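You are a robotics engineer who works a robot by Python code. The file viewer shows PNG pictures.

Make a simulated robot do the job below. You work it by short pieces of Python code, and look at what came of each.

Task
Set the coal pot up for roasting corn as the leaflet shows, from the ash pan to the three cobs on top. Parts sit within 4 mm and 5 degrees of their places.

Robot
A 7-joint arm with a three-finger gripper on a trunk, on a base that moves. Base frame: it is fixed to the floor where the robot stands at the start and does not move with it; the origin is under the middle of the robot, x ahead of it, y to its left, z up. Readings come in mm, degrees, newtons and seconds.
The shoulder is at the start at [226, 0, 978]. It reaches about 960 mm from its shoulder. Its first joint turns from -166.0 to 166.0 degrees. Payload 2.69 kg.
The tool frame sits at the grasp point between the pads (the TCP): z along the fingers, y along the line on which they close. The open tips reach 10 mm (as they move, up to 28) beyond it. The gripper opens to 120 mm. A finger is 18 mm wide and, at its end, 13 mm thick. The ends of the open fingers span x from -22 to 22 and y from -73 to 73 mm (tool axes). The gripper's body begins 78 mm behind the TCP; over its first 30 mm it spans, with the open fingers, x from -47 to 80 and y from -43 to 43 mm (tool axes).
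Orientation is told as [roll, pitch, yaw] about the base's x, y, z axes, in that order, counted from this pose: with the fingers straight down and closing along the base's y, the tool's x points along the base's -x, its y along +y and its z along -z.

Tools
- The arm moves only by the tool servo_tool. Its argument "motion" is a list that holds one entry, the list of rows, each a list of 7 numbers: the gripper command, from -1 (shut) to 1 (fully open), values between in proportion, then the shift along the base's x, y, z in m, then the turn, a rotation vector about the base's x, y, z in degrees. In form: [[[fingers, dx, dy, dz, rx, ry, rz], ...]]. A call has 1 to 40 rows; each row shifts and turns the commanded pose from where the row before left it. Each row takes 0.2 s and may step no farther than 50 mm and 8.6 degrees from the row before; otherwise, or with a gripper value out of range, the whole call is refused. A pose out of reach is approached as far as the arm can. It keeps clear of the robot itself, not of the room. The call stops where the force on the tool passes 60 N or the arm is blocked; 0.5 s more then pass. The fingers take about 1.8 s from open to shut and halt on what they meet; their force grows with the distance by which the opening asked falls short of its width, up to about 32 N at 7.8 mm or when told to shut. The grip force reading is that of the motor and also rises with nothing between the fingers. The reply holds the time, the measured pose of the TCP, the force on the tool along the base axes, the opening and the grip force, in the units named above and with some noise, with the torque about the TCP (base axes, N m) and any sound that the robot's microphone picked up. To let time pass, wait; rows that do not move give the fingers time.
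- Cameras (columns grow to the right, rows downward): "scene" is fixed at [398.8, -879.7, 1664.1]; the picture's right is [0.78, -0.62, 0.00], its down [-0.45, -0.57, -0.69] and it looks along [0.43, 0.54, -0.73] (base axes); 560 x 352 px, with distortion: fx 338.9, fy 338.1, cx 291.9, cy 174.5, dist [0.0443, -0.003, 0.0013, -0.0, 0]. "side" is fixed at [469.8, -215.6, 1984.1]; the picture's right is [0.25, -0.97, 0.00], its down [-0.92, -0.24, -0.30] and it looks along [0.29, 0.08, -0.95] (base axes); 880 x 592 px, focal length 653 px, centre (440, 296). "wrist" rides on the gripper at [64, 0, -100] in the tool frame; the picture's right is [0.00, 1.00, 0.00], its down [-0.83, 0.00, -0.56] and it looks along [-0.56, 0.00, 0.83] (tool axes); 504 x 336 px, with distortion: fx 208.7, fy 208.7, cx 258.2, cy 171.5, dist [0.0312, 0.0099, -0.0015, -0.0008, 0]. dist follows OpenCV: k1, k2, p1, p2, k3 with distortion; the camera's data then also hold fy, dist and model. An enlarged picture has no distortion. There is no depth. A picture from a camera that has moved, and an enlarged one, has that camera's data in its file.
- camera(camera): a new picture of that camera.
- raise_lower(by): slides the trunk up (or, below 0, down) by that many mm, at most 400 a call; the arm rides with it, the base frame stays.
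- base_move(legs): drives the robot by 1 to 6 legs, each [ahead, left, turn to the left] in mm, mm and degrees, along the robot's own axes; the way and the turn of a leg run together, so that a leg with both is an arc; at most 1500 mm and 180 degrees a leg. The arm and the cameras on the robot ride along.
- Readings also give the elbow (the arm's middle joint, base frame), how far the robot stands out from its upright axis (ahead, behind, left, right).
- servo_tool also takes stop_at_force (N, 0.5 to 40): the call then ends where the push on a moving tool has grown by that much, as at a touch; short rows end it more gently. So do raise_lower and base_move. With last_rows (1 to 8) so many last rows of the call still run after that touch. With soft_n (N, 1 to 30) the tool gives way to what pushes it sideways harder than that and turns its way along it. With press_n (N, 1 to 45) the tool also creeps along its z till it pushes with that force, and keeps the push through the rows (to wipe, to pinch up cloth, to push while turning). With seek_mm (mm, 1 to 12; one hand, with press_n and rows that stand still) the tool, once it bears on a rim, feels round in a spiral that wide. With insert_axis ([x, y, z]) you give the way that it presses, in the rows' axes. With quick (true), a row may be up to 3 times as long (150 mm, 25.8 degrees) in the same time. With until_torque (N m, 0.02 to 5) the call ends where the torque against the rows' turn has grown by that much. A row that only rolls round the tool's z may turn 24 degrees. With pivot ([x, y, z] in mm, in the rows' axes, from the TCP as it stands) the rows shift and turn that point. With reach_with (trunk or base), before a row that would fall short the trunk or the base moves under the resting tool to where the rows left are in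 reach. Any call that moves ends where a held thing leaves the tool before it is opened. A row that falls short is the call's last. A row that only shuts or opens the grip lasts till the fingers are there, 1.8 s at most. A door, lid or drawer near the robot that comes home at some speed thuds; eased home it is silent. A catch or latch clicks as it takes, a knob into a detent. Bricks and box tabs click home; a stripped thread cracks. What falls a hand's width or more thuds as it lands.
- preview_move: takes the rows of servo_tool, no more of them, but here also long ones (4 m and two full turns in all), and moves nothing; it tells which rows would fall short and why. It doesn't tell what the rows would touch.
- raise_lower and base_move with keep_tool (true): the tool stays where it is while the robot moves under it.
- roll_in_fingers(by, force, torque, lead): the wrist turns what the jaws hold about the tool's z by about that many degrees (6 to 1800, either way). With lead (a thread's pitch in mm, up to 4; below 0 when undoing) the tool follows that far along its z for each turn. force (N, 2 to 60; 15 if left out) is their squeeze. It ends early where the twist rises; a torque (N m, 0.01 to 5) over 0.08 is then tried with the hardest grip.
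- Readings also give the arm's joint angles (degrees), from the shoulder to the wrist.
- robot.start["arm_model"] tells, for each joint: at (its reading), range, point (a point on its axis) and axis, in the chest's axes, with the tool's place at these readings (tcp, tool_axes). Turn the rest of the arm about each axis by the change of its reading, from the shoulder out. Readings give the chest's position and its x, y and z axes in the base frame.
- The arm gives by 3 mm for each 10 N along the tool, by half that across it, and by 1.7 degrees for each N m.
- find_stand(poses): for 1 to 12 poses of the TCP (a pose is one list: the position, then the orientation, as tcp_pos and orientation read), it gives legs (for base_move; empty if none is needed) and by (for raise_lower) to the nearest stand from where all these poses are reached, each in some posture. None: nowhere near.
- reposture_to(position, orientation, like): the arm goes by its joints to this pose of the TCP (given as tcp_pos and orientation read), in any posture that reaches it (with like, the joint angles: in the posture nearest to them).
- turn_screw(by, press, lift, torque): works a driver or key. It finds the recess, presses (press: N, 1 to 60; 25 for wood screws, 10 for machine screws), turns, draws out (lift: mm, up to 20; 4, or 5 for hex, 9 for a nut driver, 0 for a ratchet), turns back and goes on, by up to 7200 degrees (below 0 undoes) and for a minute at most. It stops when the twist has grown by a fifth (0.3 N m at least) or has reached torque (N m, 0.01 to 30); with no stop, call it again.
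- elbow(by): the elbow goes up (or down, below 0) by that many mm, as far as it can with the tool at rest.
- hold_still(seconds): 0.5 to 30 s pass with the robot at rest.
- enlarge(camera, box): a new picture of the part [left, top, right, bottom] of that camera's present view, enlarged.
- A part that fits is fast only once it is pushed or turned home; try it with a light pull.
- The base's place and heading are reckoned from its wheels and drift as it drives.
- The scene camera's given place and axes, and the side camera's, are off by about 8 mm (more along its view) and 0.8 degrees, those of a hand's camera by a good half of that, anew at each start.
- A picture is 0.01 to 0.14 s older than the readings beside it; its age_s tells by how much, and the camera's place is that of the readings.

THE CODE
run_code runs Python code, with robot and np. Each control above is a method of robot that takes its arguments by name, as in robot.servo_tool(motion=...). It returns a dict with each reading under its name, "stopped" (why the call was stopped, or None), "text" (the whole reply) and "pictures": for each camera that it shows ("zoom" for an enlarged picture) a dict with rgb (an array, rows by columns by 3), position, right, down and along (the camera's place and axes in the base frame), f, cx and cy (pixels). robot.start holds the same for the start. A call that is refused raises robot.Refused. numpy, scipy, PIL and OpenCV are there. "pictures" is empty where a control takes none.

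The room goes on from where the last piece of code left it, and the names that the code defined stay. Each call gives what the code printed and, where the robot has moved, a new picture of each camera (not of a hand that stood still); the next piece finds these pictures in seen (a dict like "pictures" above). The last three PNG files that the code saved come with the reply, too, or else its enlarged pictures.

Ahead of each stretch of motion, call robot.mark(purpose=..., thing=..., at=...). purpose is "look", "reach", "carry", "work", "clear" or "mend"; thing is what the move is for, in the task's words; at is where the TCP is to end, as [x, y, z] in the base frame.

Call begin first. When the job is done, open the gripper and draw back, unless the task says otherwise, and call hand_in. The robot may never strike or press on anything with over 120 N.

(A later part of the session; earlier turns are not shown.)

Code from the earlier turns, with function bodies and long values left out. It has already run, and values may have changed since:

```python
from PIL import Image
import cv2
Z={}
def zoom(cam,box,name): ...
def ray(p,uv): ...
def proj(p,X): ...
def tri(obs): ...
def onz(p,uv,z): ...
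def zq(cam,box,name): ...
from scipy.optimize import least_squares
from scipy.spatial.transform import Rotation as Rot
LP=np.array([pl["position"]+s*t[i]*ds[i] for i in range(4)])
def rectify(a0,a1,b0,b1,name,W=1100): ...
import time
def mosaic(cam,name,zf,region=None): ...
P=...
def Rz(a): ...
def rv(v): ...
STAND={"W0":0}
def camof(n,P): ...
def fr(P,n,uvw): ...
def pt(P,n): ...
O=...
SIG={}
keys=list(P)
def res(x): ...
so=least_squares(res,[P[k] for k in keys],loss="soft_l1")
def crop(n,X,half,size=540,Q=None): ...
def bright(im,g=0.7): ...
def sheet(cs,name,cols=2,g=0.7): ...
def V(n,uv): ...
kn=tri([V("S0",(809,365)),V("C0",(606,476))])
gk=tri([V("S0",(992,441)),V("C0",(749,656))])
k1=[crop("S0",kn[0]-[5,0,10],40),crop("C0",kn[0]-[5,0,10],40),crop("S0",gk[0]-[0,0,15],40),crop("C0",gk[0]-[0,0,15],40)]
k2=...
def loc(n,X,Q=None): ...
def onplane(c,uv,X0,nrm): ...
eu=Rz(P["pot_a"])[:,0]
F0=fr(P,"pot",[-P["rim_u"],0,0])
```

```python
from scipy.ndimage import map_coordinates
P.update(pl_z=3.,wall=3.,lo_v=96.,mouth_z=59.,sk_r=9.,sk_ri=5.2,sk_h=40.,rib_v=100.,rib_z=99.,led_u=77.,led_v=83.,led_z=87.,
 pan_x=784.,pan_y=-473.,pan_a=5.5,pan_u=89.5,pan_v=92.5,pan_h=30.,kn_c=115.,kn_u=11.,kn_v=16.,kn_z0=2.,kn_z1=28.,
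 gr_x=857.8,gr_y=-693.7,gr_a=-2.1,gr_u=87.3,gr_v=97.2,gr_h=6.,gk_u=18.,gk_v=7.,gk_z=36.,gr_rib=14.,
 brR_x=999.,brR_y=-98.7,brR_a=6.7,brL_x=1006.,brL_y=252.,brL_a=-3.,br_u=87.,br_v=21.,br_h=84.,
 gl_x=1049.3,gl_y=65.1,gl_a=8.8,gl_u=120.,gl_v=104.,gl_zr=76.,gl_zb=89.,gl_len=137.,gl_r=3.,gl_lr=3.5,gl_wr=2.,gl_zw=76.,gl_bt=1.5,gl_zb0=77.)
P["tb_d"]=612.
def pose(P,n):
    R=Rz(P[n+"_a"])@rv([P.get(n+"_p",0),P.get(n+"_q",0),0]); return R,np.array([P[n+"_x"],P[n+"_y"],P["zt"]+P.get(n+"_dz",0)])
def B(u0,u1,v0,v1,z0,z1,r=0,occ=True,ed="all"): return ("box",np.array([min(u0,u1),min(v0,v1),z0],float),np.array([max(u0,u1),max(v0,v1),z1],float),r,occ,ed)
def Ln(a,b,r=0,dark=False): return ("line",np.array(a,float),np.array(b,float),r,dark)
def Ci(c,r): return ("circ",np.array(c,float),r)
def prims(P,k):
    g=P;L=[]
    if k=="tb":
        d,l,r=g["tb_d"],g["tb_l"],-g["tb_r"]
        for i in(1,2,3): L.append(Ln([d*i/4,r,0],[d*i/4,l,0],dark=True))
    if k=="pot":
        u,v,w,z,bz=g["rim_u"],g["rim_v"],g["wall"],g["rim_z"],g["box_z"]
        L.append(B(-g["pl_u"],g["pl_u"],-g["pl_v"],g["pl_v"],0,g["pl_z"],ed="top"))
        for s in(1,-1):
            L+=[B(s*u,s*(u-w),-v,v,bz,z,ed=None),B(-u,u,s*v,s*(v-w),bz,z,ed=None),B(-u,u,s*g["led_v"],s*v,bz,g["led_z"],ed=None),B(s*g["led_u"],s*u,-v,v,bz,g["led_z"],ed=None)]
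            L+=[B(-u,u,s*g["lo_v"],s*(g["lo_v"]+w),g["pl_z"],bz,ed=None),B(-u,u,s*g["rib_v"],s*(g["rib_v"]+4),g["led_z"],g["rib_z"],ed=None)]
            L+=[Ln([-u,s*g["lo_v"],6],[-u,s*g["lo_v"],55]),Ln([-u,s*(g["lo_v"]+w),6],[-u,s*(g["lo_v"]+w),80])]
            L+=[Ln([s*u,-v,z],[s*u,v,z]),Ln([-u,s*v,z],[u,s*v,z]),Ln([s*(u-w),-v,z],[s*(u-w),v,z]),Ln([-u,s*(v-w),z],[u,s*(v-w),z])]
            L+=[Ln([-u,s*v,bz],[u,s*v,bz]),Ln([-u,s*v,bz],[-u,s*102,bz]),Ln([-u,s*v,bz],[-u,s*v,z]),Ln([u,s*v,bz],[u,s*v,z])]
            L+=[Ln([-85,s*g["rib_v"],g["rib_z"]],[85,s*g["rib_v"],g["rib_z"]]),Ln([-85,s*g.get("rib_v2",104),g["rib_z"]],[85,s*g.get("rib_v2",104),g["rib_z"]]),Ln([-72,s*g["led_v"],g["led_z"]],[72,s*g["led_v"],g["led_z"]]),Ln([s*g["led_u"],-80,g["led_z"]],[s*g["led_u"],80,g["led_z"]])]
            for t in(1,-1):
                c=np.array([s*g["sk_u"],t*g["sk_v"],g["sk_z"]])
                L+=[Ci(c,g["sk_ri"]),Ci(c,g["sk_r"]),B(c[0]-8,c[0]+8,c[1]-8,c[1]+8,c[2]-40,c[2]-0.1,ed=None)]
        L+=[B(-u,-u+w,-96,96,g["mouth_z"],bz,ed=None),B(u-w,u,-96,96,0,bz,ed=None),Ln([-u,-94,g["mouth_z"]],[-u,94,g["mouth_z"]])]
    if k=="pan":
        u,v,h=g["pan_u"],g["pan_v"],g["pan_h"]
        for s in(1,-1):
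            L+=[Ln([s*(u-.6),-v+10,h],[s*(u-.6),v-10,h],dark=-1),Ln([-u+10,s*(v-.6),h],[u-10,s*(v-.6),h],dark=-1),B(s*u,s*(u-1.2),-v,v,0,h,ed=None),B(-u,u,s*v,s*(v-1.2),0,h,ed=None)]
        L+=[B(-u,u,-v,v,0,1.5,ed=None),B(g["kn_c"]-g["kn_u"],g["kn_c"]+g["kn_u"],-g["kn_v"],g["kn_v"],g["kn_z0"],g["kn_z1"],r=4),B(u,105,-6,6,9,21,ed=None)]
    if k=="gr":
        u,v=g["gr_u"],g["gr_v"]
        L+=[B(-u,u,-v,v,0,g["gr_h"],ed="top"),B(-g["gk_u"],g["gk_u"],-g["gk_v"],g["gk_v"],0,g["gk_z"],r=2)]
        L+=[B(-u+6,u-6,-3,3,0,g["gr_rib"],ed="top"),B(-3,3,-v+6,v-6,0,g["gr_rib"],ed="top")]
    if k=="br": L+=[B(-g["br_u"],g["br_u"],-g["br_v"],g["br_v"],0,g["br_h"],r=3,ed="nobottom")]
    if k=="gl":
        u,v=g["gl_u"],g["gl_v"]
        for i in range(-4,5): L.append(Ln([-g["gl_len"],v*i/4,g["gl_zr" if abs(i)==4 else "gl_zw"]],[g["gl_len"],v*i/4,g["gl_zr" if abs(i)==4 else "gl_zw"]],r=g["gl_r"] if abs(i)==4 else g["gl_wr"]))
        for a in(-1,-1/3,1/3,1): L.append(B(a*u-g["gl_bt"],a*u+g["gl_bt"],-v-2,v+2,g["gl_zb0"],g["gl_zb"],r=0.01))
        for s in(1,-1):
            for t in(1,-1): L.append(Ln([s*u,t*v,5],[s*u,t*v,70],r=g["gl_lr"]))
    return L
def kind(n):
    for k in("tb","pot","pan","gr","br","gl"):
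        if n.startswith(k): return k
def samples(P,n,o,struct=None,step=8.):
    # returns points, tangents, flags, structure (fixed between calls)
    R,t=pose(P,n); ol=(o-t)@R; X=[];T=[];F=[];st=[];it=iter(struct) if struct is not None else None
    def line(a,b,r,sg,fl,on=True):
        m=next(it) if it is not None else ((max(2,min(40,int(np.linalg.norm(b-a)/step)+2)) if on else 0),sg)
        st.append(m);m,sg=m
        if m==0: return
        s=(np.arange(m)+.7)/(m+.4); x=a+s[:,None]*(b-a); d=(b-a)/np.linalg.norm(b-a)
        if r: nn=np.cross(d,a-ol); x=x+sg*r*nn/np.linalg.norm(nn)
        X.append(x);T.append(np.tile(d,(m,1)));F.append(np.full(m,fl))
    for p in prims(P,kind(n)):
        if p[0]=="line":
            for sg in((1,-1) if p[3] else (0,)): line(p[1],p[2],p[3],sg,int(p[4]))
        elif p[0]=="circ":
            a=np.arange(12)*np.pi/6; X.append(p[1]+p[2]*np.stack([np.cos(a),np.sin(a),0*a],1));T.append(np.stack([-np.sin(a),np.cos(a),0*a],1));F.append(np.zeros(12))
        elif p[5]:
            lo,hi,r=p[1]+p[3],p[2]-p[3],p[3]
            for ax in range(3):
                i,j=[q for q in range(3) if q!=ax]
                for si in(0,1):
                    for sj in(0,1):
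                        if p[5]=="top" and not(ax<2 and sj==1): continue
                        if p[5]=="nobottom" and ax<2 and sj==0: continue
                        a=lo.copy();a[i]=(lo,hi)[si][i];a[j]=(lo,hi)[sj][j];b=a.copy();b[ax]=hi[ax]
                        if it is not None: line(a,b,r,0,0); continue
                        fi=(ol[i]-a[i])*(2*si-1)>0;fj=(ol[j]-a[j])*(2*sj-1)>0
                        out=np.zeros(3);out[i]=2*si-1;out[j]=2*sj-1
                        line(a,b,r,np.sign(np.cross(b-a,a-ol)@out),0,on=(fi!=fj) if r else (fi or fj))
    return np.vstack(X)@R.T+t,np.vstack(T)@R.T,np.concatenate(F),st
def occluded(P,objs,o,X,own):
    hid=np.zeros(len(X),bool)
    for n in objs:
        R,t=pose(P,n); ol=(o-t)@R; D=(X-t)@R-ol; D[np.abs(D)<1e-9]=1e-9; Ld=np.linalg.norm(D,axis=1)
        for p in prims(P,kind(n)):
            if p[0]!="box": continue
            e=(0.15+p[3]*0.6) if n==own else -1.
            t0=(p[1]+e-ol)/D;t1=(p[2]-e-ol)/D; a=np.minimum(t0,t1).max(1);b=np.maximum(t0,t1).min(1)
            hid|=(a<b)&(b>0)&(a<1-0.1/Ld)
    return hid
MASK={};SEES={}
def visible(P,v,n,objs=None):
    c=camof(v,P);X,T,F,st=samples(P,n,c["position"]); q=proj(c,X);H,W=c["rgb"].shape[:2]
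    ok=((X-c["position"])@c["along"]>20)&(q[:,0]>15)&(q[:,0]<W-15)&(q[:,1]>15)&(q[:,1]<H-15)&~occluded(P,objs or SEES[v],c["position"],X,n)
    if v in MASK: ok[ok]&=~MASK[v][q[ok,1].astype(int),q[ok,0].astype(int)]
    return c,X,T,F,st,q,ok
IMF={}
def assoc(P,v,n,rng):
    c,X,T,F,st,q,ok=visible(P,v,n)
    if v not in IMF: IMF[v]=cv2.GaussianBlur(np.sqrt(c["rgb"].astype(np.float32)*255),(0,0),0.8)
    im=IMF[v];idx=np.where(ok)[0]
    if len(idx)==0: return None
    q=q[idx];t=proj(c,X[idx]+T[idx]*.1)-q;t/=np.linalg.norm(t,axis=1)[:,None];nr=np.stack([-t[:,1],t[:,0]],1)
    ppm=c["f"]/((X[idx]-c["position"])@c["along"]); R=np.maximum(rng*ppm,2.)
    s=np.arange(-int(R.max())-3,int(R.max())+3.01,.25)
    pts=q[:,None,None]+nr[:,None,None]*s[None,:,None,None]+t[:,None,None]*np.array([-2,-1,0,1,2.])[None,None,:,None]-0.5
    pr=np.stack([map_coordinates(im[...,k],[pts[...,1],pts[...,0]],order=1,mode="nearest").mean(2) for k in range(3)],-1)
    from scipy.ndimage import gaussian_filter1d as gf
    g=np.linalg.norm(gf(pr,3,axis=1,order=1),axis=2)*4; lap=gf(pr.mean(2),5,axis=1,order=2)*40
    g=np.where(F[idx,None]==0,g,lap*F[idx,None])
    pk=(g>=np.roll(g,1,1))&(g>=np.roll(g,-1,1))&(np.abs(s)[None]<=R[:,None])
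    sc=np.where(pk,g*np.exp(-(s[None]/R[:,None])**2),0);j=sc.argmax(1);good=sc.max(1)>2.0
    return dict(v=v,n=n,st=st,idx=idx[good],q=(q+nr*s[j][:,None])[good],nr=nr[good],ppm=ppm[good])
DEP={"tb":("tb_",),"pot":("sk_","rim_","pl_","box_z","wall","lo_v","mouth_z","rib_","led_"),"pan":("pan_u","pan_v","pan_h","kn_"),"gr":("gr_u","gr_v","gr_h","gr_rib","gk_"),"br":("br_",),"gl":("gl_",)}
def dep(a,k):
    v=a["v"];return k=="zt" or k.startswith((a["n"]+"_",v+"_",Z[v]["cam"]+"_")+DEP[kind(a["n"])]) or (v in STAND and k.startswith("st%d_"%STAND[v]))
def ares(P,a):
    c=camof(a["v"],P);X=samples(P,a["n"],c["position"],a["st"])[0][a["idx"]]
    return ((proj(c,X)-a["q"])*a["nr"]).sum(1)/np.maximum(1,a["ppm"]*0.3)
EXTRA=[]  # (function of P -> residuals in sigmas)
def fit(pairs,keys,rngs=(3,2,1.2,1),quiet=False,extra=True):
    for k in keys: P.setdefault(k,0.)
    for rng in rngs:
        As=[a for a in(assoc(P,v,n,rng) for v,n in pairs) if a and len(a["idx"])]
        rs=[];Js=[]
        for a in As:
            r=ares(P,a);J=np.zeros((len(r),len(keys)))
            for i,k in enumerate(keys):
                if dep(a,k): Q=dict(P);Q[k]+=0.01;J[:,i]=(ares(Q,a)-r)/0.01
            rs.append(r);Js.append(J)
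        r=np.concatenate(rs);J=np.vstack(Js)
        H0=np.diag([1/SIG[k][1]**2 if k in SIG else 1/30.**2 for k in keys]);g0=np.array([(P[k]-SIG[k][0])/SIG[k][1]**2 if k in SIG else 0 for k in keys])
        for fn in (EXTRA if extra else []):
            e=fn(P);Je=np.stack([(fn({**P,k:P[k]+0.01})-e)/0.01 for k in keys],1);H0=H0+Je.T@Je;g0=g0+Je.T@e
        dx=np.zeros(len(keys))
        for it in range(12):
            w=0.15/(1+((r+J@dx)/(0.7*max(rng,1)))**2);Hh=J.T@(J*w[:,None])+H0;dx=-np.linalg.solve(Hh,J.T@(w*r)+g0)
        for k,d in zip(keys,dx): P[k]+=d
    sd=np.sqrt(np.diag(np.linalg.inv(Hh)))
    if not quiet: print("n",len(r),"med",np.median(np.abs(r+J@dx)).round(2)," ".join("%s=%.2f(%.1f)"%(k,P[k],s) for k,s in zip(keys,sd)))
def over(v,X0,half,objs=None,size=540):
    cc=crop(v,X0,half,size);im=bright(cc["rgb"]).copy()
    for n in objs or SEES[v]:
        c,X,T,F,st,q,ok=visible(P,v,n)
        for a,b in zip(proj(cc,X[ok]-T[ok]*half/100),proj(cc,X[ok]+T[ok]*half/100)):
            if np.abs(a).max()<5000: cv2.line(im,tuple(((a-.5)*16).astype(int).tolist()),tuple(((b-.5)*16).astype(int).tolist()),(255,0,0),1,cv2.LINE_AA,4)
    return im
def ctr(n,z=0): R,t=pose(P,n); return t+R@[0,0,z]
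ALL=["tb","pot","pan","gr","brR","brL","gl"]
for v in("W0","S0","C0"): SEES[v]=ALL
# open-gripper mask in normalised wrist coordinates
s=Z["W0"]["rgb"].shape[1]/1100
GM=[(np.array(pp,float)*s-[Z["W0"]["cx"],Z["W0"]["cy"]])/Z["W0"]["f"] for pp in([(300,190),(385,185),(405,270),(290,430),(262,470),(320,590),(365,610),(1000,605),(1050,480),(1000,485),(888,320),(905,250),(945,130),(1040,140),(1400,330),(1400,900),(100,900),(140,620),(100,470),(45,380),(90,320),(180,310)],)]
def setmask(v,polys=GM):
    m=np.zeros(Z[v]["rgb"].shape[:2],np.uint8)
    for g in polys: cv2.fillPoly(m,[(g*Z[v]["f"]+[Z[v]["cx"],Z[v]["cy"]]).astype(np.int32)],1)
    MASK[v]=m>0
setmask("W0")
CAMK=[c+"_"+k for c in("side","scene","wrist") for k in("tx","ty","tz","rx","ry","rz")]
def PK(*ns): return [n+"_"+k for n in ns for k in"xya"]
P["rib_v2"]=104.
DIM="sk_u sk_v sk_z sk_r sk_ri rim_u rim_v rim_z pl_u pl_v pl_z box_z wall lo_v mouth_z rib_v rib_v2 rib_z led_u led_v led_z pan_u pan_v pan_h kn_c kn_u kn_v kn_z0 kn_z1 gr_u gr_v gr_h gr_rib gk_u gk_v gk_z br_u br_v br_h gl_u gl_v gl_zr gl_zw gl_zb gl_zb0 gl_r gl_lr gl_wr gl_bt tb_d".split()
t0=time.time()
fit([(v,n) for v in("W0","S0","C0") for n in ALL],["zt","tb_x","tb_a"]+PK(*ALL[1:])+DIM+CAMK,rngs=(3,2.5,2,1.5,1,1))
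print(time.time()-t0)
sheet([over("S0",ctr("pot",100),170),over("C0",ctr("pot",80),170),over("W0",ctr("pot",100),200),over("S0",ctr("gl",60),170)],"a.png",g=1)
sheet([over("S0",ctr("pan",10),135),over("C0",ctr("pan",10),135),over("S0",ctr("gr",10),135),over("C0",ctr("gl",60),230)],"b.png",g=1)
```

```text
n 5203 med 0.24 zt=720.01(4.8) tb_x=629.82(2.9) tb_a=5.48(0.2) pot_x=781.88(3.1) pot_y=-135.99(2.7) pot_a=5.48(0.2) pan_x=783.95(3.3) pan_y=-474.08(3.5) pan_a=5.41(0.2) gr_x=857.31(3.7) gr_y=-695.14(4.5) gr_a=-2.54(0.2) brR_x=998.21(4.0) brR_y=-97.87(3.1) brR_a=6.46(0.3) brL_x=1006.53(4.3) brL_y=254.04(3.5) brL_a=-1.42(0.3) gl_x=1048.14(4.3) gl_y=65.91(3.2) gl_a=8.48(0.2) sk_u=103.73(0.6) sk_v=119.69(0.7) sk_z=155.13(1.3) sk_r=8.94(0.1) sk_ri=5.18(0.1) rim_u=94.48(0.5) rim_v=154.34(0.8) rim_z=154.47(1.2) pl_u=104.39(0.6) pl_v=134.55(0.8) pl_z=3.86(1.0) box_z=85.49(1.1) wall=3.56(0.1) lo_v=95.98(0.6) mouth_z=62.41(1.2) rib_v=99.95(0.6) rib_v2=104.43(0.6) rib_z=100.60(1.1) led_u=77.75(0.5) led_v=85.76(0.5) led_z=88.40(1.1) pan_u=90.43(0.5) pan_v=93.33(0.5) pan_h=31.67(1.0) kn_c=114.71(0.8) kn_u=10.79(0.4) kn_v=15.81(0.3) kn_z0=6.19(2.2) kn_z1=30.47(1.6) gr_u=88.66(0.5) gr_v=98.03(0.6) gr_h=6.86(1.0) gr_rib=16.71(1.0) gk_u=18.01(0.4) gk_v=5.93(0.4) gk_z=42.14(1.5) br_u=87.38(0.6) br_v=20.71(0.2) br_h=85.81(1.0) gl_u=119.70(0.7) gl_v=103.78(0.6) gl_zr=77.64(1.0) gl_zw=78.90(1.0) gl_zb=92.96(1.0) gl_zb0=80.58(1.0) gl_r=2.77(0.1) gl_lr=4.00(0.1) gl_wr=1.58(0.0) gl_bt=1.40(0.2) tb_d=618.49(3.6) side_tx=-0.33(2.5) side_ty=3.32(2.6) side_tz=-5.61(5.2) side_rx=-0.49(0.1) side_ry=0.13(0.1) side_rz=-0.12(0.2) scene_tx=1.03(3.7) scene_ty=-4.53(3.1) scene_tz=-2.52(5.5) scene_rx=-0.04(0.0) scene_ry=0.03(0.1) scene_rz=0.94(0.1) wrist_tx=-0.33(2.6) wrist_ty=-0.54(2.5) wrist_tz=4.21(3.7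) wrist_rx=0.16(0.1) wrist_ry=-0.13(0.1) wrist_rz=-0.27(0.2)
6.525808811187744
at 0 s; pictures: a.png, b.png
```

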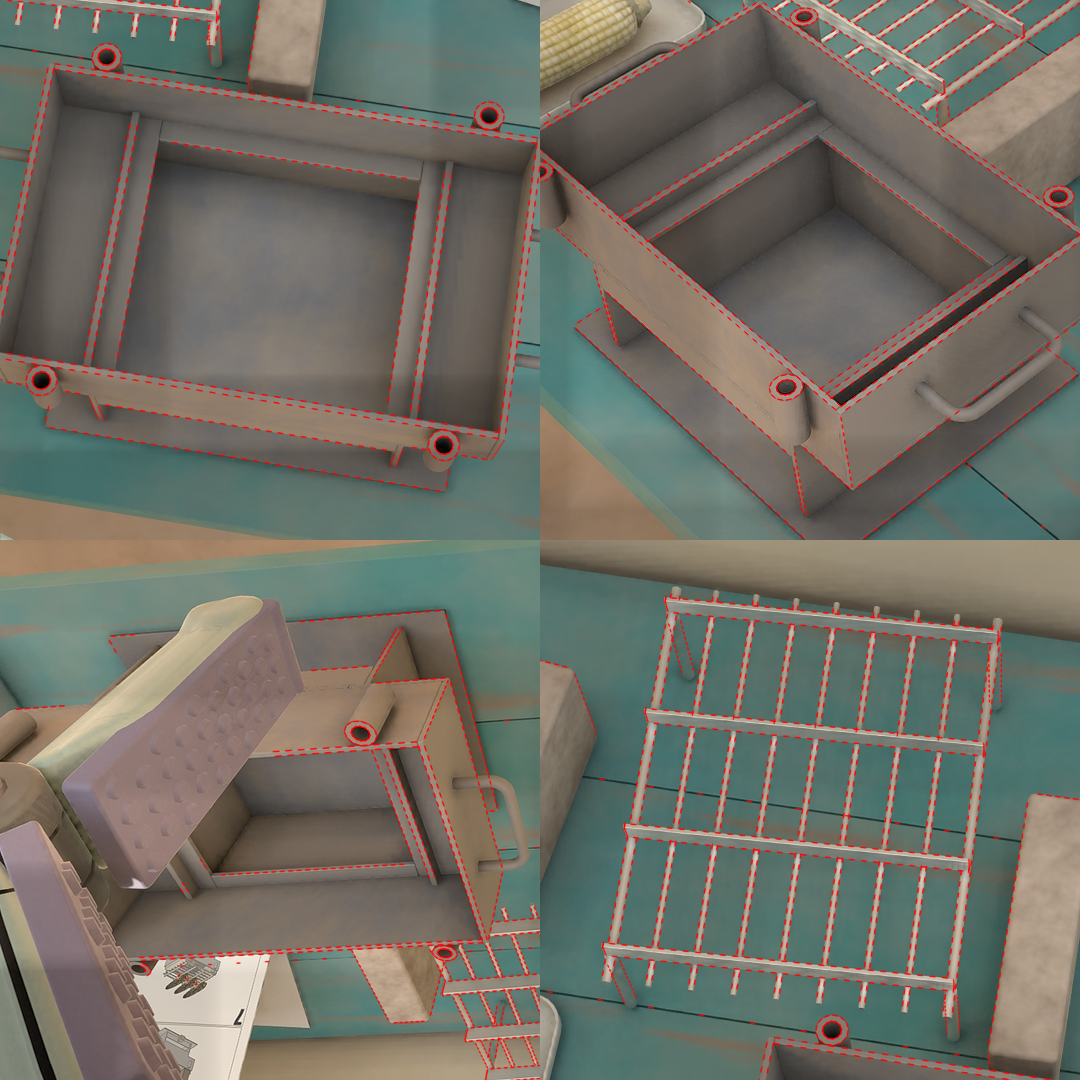

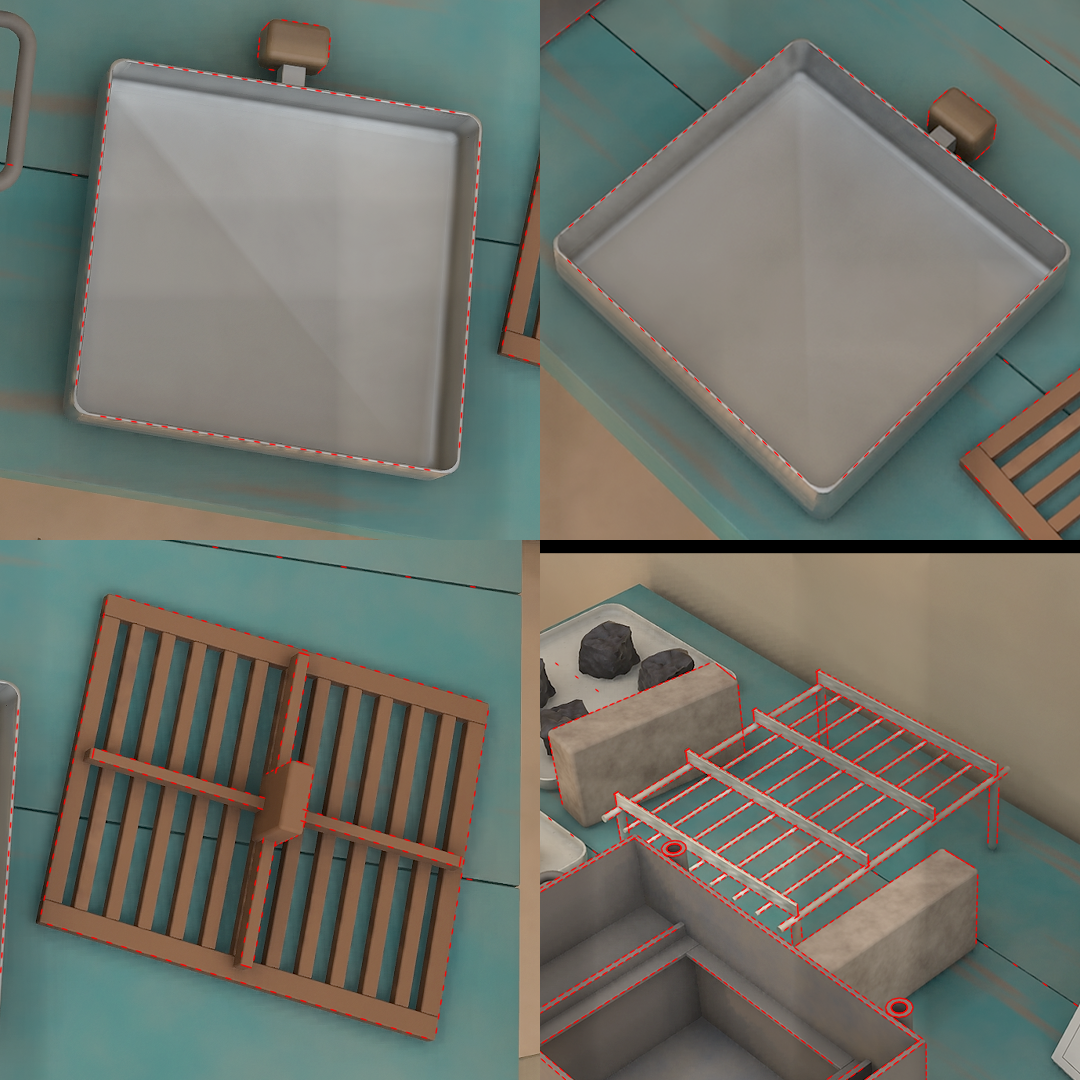

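```python
AM=robot.start["arm_model"]; R0=np.diag([-1.,1,-1])
def RT(yaw,pitch=0,roll=0): return Rot.from_euler("xyz",[roll,pitch,yaw],degrees=True).as_matrix()@R0
def ORI(R): return Rot.from_matrix(R@R0).as_euler("xyz",degrees=True)
def fk(q,chest):
    R=np.eye(3);t=np.zeros(3);pts=[]
    for i in range(7):
        p=np.array(AM["point"][i]);a=np.array(AM["axis"][i]);a=a/np.linalg.norm(a);pts.append(R@p+t+chest)
        Q=rv(a*(q[i]-AM["at"][i])); t=t+R@(p-Q@p);R=R@Q
    return R@np.array(AM["tcp"])+t+chest,R@np.array(AM["tool_axes"]).T,np.array(pts)
lo,hi=np.array(AM["range"]).T
def ik(p,R,chest,q0):
    q0=np.clip(q0,lo+.01,hi-.01)
    def f(q):
        x,Q,_=fk(q,chest);return np.r_[x-p,Rot.from_matrix(Q@R.T).as_rotvec()*300,(q-q0)*0.01]
    s=least_squares(f,q0,bounds=(lo,hi));return s.x,np.linalg.norm(s.fun[:6])
poses=[[905,-462.6,755.4,0,-20,-174.6],[905,-462.6,850,0,-20,-174.6],[466,-166,765,0,-20,5.5],[661,-148,759,0,-20,5.5],[857,-695,765,0,0,-2.5],[782,-136,950,0,0,5.5]]
print(robot.find_stand(poses=poses)["text"])
from scipy.spatial.transform import Slerp
for base in([114,-570],[130,-520]):
    chest=np.array([126.+base[0],base[1],978]);q=np.array(AM["at"]);p0,Ra,_=fk(q,chest)
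    for ps in [[780,-450,980,0,-5,-90]]+[poses[1],poses[0],poses[1],[650,-380,940,0,-20,-90]]+poses[2:]:
        Rb=RT(ps[5],ps[4]);sl=Slerp([0,1],Rot.from_matrix([Ra,Rb]))
        for s in np.linspace(0,1,8)[1:]: q,e=ik(p0+(np.array(ps[:3])-p0)*s,sl(s).as_matrix(),chest,q)
        p0,Ra,pts=fk(q,chest);print(ps,q.round(0),round(e,1),pts[3].round(0))
```

```text
legs: [[225.0, -450.0, 0.0]]
by: 0.0
[780, -450, 980, 0, -5, -90] [ 40. 124. -81. 100. -57.  96. -28.] 0.0 [ 588. -734. 1184.]
[905, -462.6, 850, 0, -20, -174.6] [  17.  111. -112.   59.  -51.  101.   31.] 0.0 [ 675. -640. 1094.]
[905, -462.6, 755.4, 0, -20, -174.6] [  17.  104. -115.   61.  -55.   93.   31.] 0.0 [ 686. -645. 1050.]
[905, -462.6, 850, 0, -20, -174.6] [  17.  111. -112.   59.  -51.  101.   31.] 0.0 [ 675. -640. 1094.]
[650, -380, 940, 0, -20, -90] [ 24. 124. -81. 114. -55. 103.   0.] 0.0 [ 624. -660. 1184.]
[466, -166, 765, 0, -20, 5.5] [-23. 109. -99. 124. -92.  87. -40.] 0.0 [ 642. -406. 1091.]
[661, -148, 759, 0, -20, 5.5] [  -8.  107. -103.  108.  -96.   79.  -69.] 0.0 [ 678. -490. 1078.]
[857, -695, 765, 0, 0, -2.5] [  61.  103.  -98.   96.  -78.   81. -144.] 0.0 [ 540. -862. 1053.]
[782, -136, 950, 0, 0, 5.5] [ -12.  115.  -95.   62.  -66.   97. -111.] 0.0 [ 655. -469. 1126.]
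[780, -450, 980, 0, -5, -90] [ 50. 123. -77. 105. -58.  97. -30.] 0.0 [ 575. -725. 1180.]
[905, -462.6, 850, 0, -20, -174.6] [  26.  113. -110.   67.  -51.   99.   30.] 0.0 [ 674. -636. 1105.]
[905, -462.6, 755.4, 0, -20, -174.6] [  25.  106. -114.   69.  -56.   91.   30.] 0.0 [ 687. -641. 1061.]
[905, -462.6, 850, 0, -20, -174.6] [  26.  113. -110.   67.  -51.   99.   30.] 0.0 [ 674. -636. 1105.]
[650, -380, 940, 0, -20, -90] [ 35. 124. -76. 122. -54. 103.  -1.] 0.0 [ 617. -659. 1186.]
[466, -166, 765, 0, -20, 5.5] [-19. 111. -98. 134. -91.  86. -33.] 0.0 [ 663. -375. 1104.]
[661, -148, 759, 0, -20, 5.5] [  -1.  110. -102.  119.  -97.   78.  -65.] 0.0 [ 697. -479. 1092.]
[857, -695, 765, 0, 0, -2.5] [  67.  103.  -99.   97.  -77.   80. -150.] 0.0 [ 526. -830. 1056.]
[782, -136, 950, 0, 0, 5.5] [  -1.  118.  -93.   76.  -62.   94. -108.] 0.0 [ 674. -479. 1146.]
at 0 s; pictures: scene, wrist, side
```

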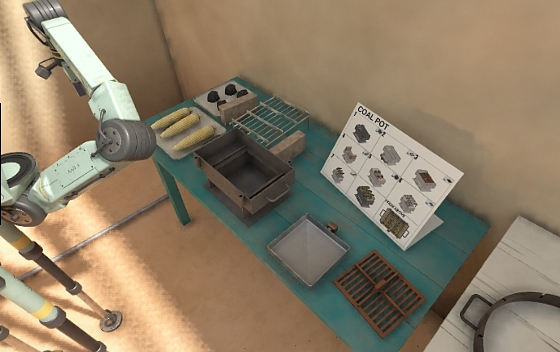

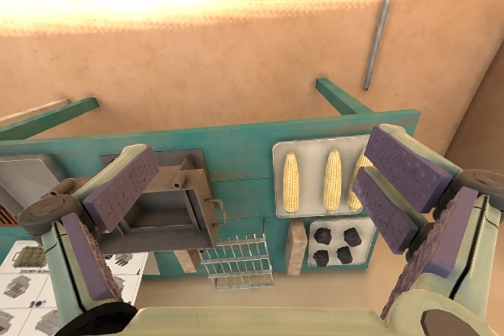

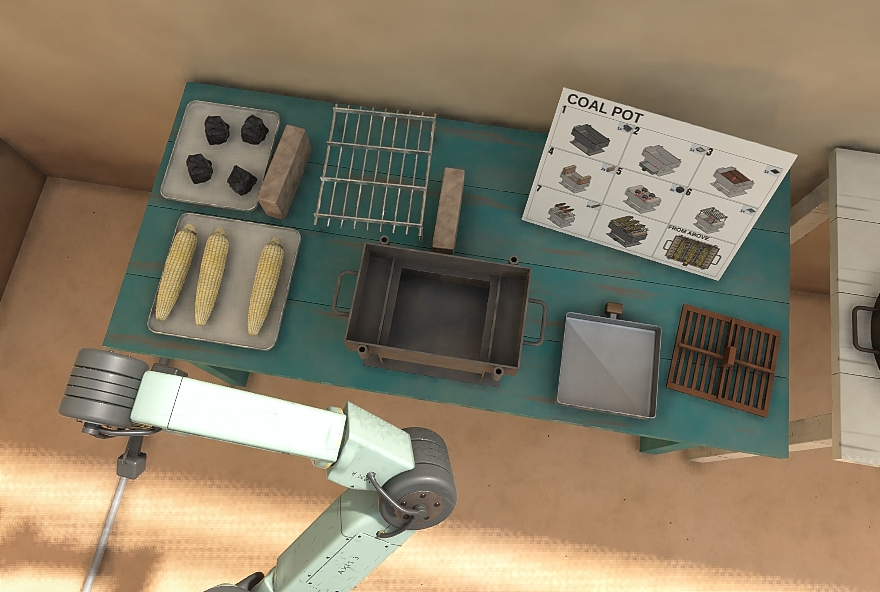

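```python
robot.mark(purpose="reach",thing="ash pan",at=[905,-463,756])
r=robot.base_move(legs=[[135,-540,0]]);print(r["text"])
print({k:v for k,v in r["pictures"]["wrist"].items() if k!="rgb"} if r["pictures"] else None)
mosaic("wrist","W1",4,[0,60,504,310]);STAND["W1"]=1;SEES["W1"]=ALL;setmask("W1")
def show(n,name=None):
    im=Z[n]["rgb"]; s=1100/im.shape[1]; Image.fromarray(cv2.resize(im,None,fx=s,fy=s,interpolation=cv2.INTER_AREA)).save((name or n)+".png")
show("W1")
```

```text
time_s: 4.7
tcp_pos: [611.3, -404.7, 1101.3]
orientation: [0.1, -0.1, -0.1]
wrist_force: [0.1, -0.5, 0.2]
moment: [-0.03, 0.02, 0.02]
finger_gap: 120.1
finger_force: 0.1
joint angles: [40.5, 116.4, -44.1, 112.4, -43.5, 115.1, -85.8]
elbow: [607.0, -721.6, 1161.2]
trunk travel left (down, up): [-555.0, 58.0]
robot x, y, heading: [130.5, -535.3, 0.1]
stands out: [556.0, 306.0, 306.0, 306.0]
chest position: [256.4, -536.4, 977.9]
chest axes: [[1.0, -0.0012, 0.0], [0.0012, 1.0, -0.0002], [0.0, 0.0002, 1.0]]
None
W1 20 tiles [1951  988] {'position': np.float64(2.2737367544323206e-13), 'right': np.float64(8.673617379884035e-19), 'down': np.float64(2.220446049250313e-16), 'along': np.float64(2.220446049250313e-16)} [836, 831, 836, 832]
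at 5 s; pictures: scene, wrist, side, W1.png
```

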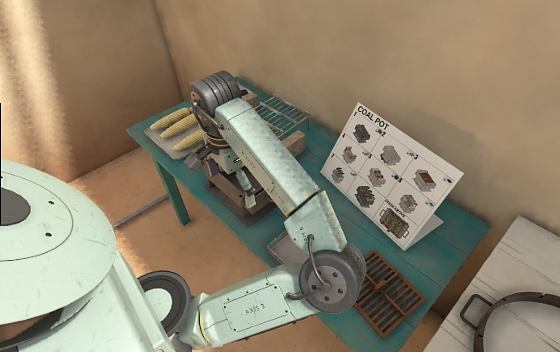

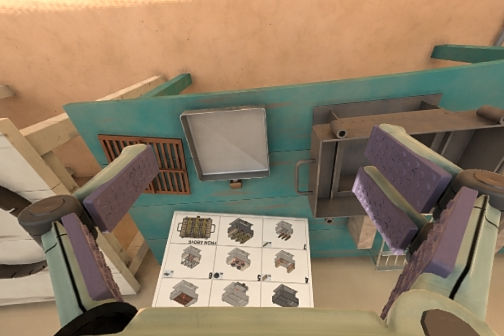

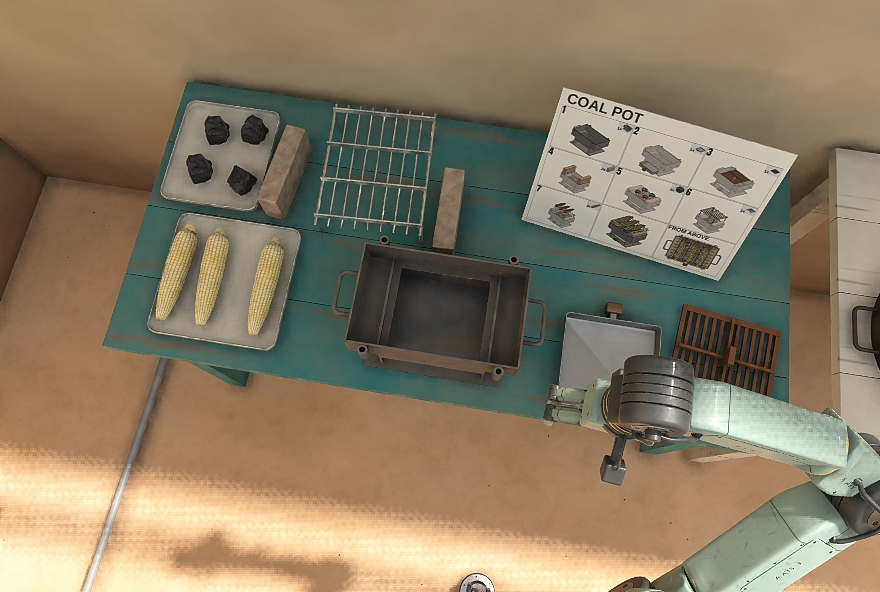

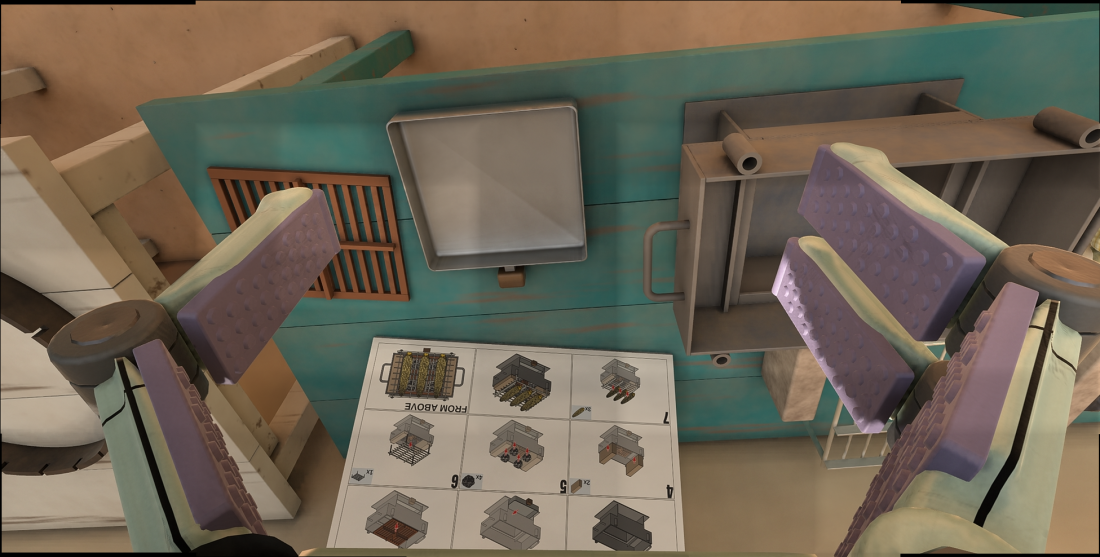

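```python
def VK(v):
    ks=[v+"_"+k for k in("tx","ty","tz","rx","ry","rz")]
    for k,s in zip(ks,(.7,.7,.7,.1,.1,.1)): SIG[k]=(0,s);P.setdefault(k,0.)
    return ks
for k,s in zip(PK("st1"),(5,5,.5)): SIG[k]=(0,s);P[k]=0.
fit([("W1",n) for n in ALL],PK("st1")+VK("W1"),rngs=(8,6,4,3,2))
VIEWS=["W0","S0","C0","W1"]
def gfit(rngs=(2,1.5,1),more=[]):
    objs=sorted({n for v in VIEWS for n in SEES[v]}-{"tb"})
    ks=["zt","tb_x","tb_a"]+PK(*objs)+DIM+CAMK+PK(*["st%d"%s for s in set(STAND.values()) if s])+sum([VK(v) for v in VIEWS if v in STAND],[])+more
    fit([(v,n) for v in VIEWS for n in SEES[v]],ks,rngs=rngs)
gfit()
Rc0=np.array([[0,1,0],[-.83,0,-.56],[-.56,0,.83]]).T;Rc0=Rc0/np.linalg.norm(Rc0,axis=0)
for n,rr in(("W0",robot.start),("W1",r)):
    Rt=RT(rr["orientation"][2],rr["orientation"][1],rr["orientation"][0]);p=Z[n]
    print(Rt.T@(p["position"]-rr["tcp_pos"]),[(Rt.T@p[k]).round(4).tolist() for k in("right","down","along")])
```

```text
n 802 med 0.02 st1_x=3.13(0.9) st1_y=3.24(0.8) st1_a=-0.08(0.1) W1_tx=0.06(0.7) W1_ty=0.06(0.7) W1_tz=0.91(0.2) W1_rx=-0.07(0.0) W1_ry=-0.05(0.0) W1_rz=-0.00(0.1)
n 6007 med 0.23 zt=718.72(4.5) tb_x=629.80(2.9) tb_a=5.44(0.2) brL_x=1007.29(4.0) brL_y=254.03(3.4) brL_a=-1.47(0.3) brR_x=998.71(3.7) brR_y=-98.39(3.0) brR_a=6.40(0.3) gl_x=1048.79(3.9) gl_y=65.59(3.2) gl_a=8.44(0.2) gr_x=857.16(3.6) gr_y=-696.31(4.1) gr_a=-2.58(0.2) pan_x=783.85(3.2) pan_y=-474.92(3.2) pan_a=5.37(0.2) pot_x=782.08(3.0) pot_y=-136.39(2.7) pot_a=5.44(0.2) sk_u=103.85(0.5) sk_v=119.84(0.6) sk_z=155.44(1.1) sk_r=8.95(0.1) sk_ri=5.18(0.1) rim_u=94.61(0.5) rim_v=154.57(0.7) rim_z=154.77(1.1) pl_u=104.59(0.5) pl_v=134.71(0.7) pl_z=4.00(0.9) box_z=85.69(0.9) wall=3.59(0.1) lo_v=96.10(0.5) mouth_z=62.56(1.0) rib_v=100.09(0.5) rib_v2=104.57(0.5) rib_z=100.84(0.9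) led_u=77.82(0.5) led_v=85.90(0.4) led_z=88.60(0.9) pan_u=90.54(0.4) pan_v=93.46(0.5) pan_h=31.85(0.8) kn_c=114.88(0.7) kn_u=10.81(0.4) kn_v=15.82(0.3) kn_z0=6.02(2.0) kn_z1=30.54(1.3) gr_u=88.76(0.4) gr_v=98.16(0.5) gr_h=6.91(0.9) gr_rib=16.82(0.9) gk_u=18.01(0.4) gk_v=5.96(0.4) gk_z=42.23(1.4) br_u=87.50(0.5) br_v=20.74(0.2) br_h=85.96(0.9) gl_u=119.82(0.6) gl_v=103.92(0.5) gl_zr=77.79(0.8) gl_zw=79.05(0.8) gl_zb=93.13(0.9) gl_zb0=80.77(0.8) gl_r=2.78(0.1) gl_lr=3.99(0.1) gl_wr=1.57(0.0) gl_bt=1.42(0.2) tb_d=619.26(3.1) side_tx=0.09(2.5) side_ty=3.14(2.6) side_tz=-6.19(4.8) side_rx=-0.51(0.1) side_ry=0.14(0.1) side_rz=-0.07(0.2) scene_tx=1.22(3.5) scene_ty=-3.61(3.0) scene_tz=-3.44(5.1) scene_rx=-0.05(0.0) scene_ry=0.05(0.1) scene_rz=0.98(0.1) wrist_tx=0.10(2.5) wrist_ty=-0.45(2.5) wrist_tz=4.13(3.7) wrist_rx=0.14(0.1) wrist_ry=-0.18(0.1) wrist_rz=-0.23(0.2) st1_x=2.79(2.0) st1_y=2.29(2.7) st1_a=-0.05(0.1) W0_tx=-0.03(0.7) W0_ty=-0.04(0.7) W0_tz=-0.40(0.6) W0_rx=0.01(0.1) W0_ry=0.04(0.1) W0_rz=0.01(0.1) W1_tx=0.05(0.7) W1_ty=0.04(0.7) W1_tz=0.32(0.6) W1_rx=-0.04(0.1) W1_ry=-0.02(0.1) W1_rz=-0.00(0.1)
[ 63.93  -0.03 -98.11] [[0.0043, 1.0, 0.0023], [-0.8314, 0.005, -0.5557], [-0.5557, 0.0005, 0.8314]]
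[ 64.92  -1.04 -99.62] [[0.0064, 1.0, 0.0011], [-0.832, 0.006, -0.5548], [-0.5548, 0.0027, 0.832]]
at 5 s; pictures: none, as the robot has not moved
```

```python
LOG=[]
CMD=dict(p=np.array(r["tcp_pos"],float),R=RT(0,0),g=120.)
def plan(wps,gap=None,v=42.,w=8.,blend=40.,ramp=2.5,gspan=(0,1)):
    # wps: list of (pos,R); rounded corners, eased ends
    ps=[CMD["p"]]+[np.array(a,float) for a,_ in wps];Rs=[CMD["R"]]
    for _,b in wps: Rs.append(Rs[-1] if b is None else b)
    dp=[];dr=[];n=20
    for i in range(len(ps)-1):
        rr=Rot.from_matrix(Rs[i+1]@Rs[i].T).as_rotvec(degrees=True);d=ps[i+1]-ps[i]
        m=max(1,int(np.ceil(n*max(np.linalg.norm(d)/v,np.linalg.norm(rr)/w))));dp+=[d/m]*m;dr+=[rr/m]*m
    Pp=np.vstack([ps[0],ps[0]+np.cumsum(dp,0)]);RR=[Rs[0]]
    for d in dr: RR.append(rv(d)@RR[-1])
    k=int(n*blend/v) if len(wps)>1 else 0
    idx=np.arange(len(Pp),dtype=float)
    if k>0:
        Ps=Pp.copy()
        for i in range(len(Pp)):
            h=min(k,i,len(Pp)-1-i);Ps[i]=Pp[i-h:i+h+1].mean(0)
        Pp=Ps
    L=(len(Pp)-1)/n;N=1
    while True:
        t=np.arange(N)+.5;sp=np.minimum(1,np.minimum(t,N-t)/ramp)
        if sp.sum()>=L: break
        N+=1
    s=np.r_[0,np.cumsum(sp)]/sp.sum()*(len(Pp)-1);s=np.clip(s,0,idx[-1])
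    pp=np.stack([np.interp(s,idx,Pp[:,j]) for j in range(3)],1);rr=Slerp(idx,Rot.from_matrix(RR))(s)
    g1=CMD["g"] if gap is None else gap;rows=[]
    for i in range(N):
        f=np.clip(((i+1)/N-gspan[0])/max(1e-6,gspan[1]-gspan[0]),0,1);g=CMD["g"]+(g1-CMD["g"])*f
        rows.append([float(np.clip(g/60-1,-1,1))]+((pp[i+1]-pp[i])/1000).tolist()+(rr[i+1]*rr[i].inv()).as_rotvec(degrees=True).tolist())
    return rows,pp,rr.as_matrix(),g1
def brief(r):
    print("t",r["time_s"],"tcp",r["tcp_pos"],"ori",r["orientation"],"F",r["wrist_force"],"M",r["moment"],"gap",r["finger_gap"],r["finger_force"],"q",r["joint angles"],"stop",r["stopped"])
    known=("time_s","tcp_pos","orientation","wrist_force:","moment:","finger_","joint angles","elbow","trunk travel","robot x","stands out","chest")
    ex=[l for l in r["text"].splitlines() if not l.startswith(known)]
    if ex: print("   ",ex)
def send(rows,**kw):
    global last
    last=robot.servo_tool(motion=[rows],**kw);LOG.append({k:(v if k!="pictures" else {c:{a:b for a,b in p.items() if a!="rgb"} for c,p in v.items()}) for k,v in last.items()});brief(last);return last
def go(wps,gap=None,v=42.,w=8.,blend=40.,ramp=2.5,gspan=(0,1),tail=0,dry=False,**kw):
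    rows,pp,RR,g1=plan(wps,gap,v,w,blend,ramp,gspan); rows+=[[rows[-1][0],0,0,0,0,0,0]]*tail
    if dry: print(len(rows),"rows;",robot.preview_move(motion=[rows[:40]])["text"]);return pp,RR
    for i in range(0,len(rows),40):
        r=send(rows[i:i+40],**kw)
        if r["stopped"]: break
    CMD.update(p=pp[-1],R=RR[-1],g=g1)
    if r["stopped"]: CMD.update(p=np.array(r["tcp_pos"],float))
    LOG[-1]["cmd"]=dict(CMD);print("   cmd",CMD["p"],ORI(CMD["R"]));return r
def grip(gap,n=1):
    CMD["g"]=gap;return send([[gap/60-1,0,0,0,0,0,0]]*n)
ST=1
def toR(X,R=None):
    s="st%d"%ST;Q=Rz(-P[s+"_a"]);c0=np.array([790,-135,0.]);Y=Q@(np.array(X)-c0-[P[s+"_x"],P[s+"_y"],0])+c0
    return Y if R is None else (Y,Q@R)
def toM(X,R=None):
    s="st%d"%ST;Q=Rz(P[s+"_a"]);c0=np.array([790,-135,0.]);Y=Q@(np.array(X)-c0)+c0+[P[s+"_x"],P[s+"_y"],0]
    return Y if R is None else (Y,Q@R)
pg,Rg=toR(fr(P,"pan",[P["kn_c"]+7.2,0,35.4]),RT(P["pan_a"]-180,-20))
wp=[([800,-450,1010],RT(-88,-8)),(pg+[0,0,100],Rg)]
go(wp,gap=62,dry=True);
```

```text
25 rows; every row is in reach
at 5 s; pictures: scene, wrist, side
```

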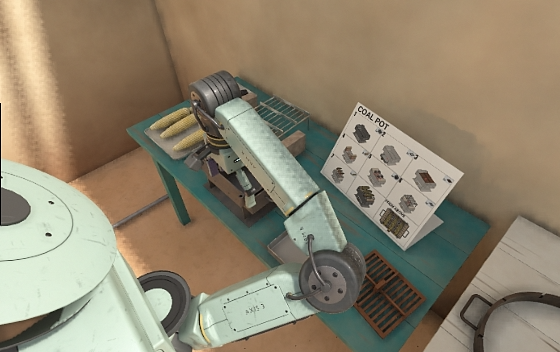

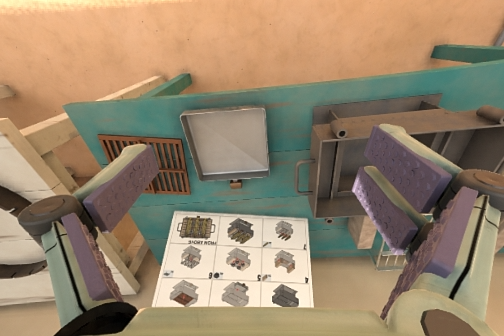

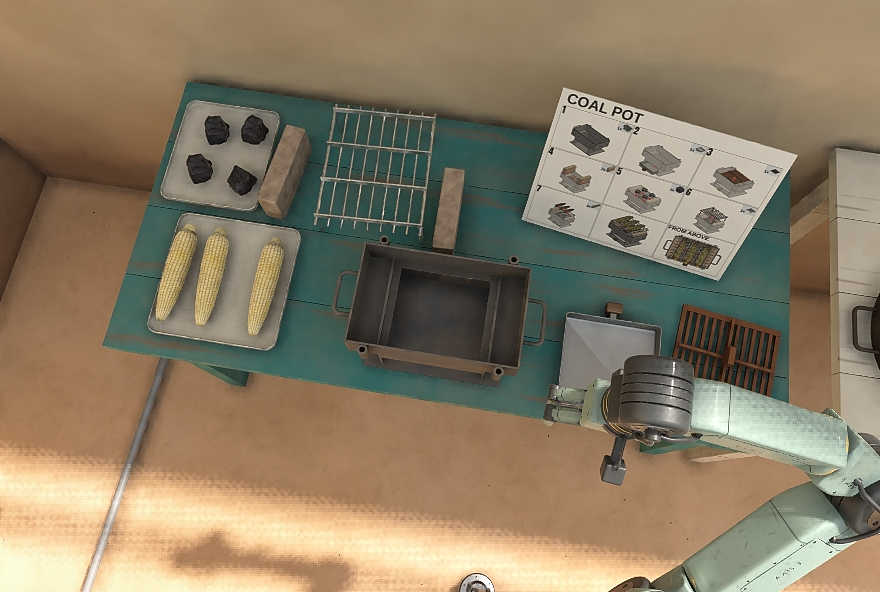

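```python
robot.mark(purpose="reach",thing="ash pan",at=pg.tolist())
go(wp,gap=62)
def wshot(v,sees,zf=3,region=[0,0,504,312]):
    mosaic("wrist",v,zf,region);STAND[v]=ST;SEES[v]=sees;Z[v]["rd"]=LOG[-1];VK(v);IMF.pop(v,None)
wshot("W2",["tb","pot","pan","gr"]);show("W2")
p=zoom("scene",[290,130,420,250],"c1")
```

```text
t 10.3 tcp [903.2, -466.5, 855.0] ori [-0.2, -20.1, -174.5] F [0.0, 0.1, -0.7] M [0.02, 0.01, -0.03] gap 60.7 0.0 q [26.0, 108.5, -102.3, 67.3, -57.0, 103.2, 34.1] stop None
    ["joints allow a turn about the tool's z of: [150.0, -210.0]"]
   cmd [ 902.92 -465.68  854.12] [  -0.    -20.   -174.58]
W2 12 tiles [1469  917] {'position': np.float64(1.1368683772161603e-13), 'right': np.float64(2.220446049250313e-16), 'down': np.float64(3.3306690738754696e-16), 'along': np.float64(3.3306690738754696e-16)} [628, 636, 635, 629]
at 10 s; pictures: scene, wrist, side, W2.png, c1.png
```

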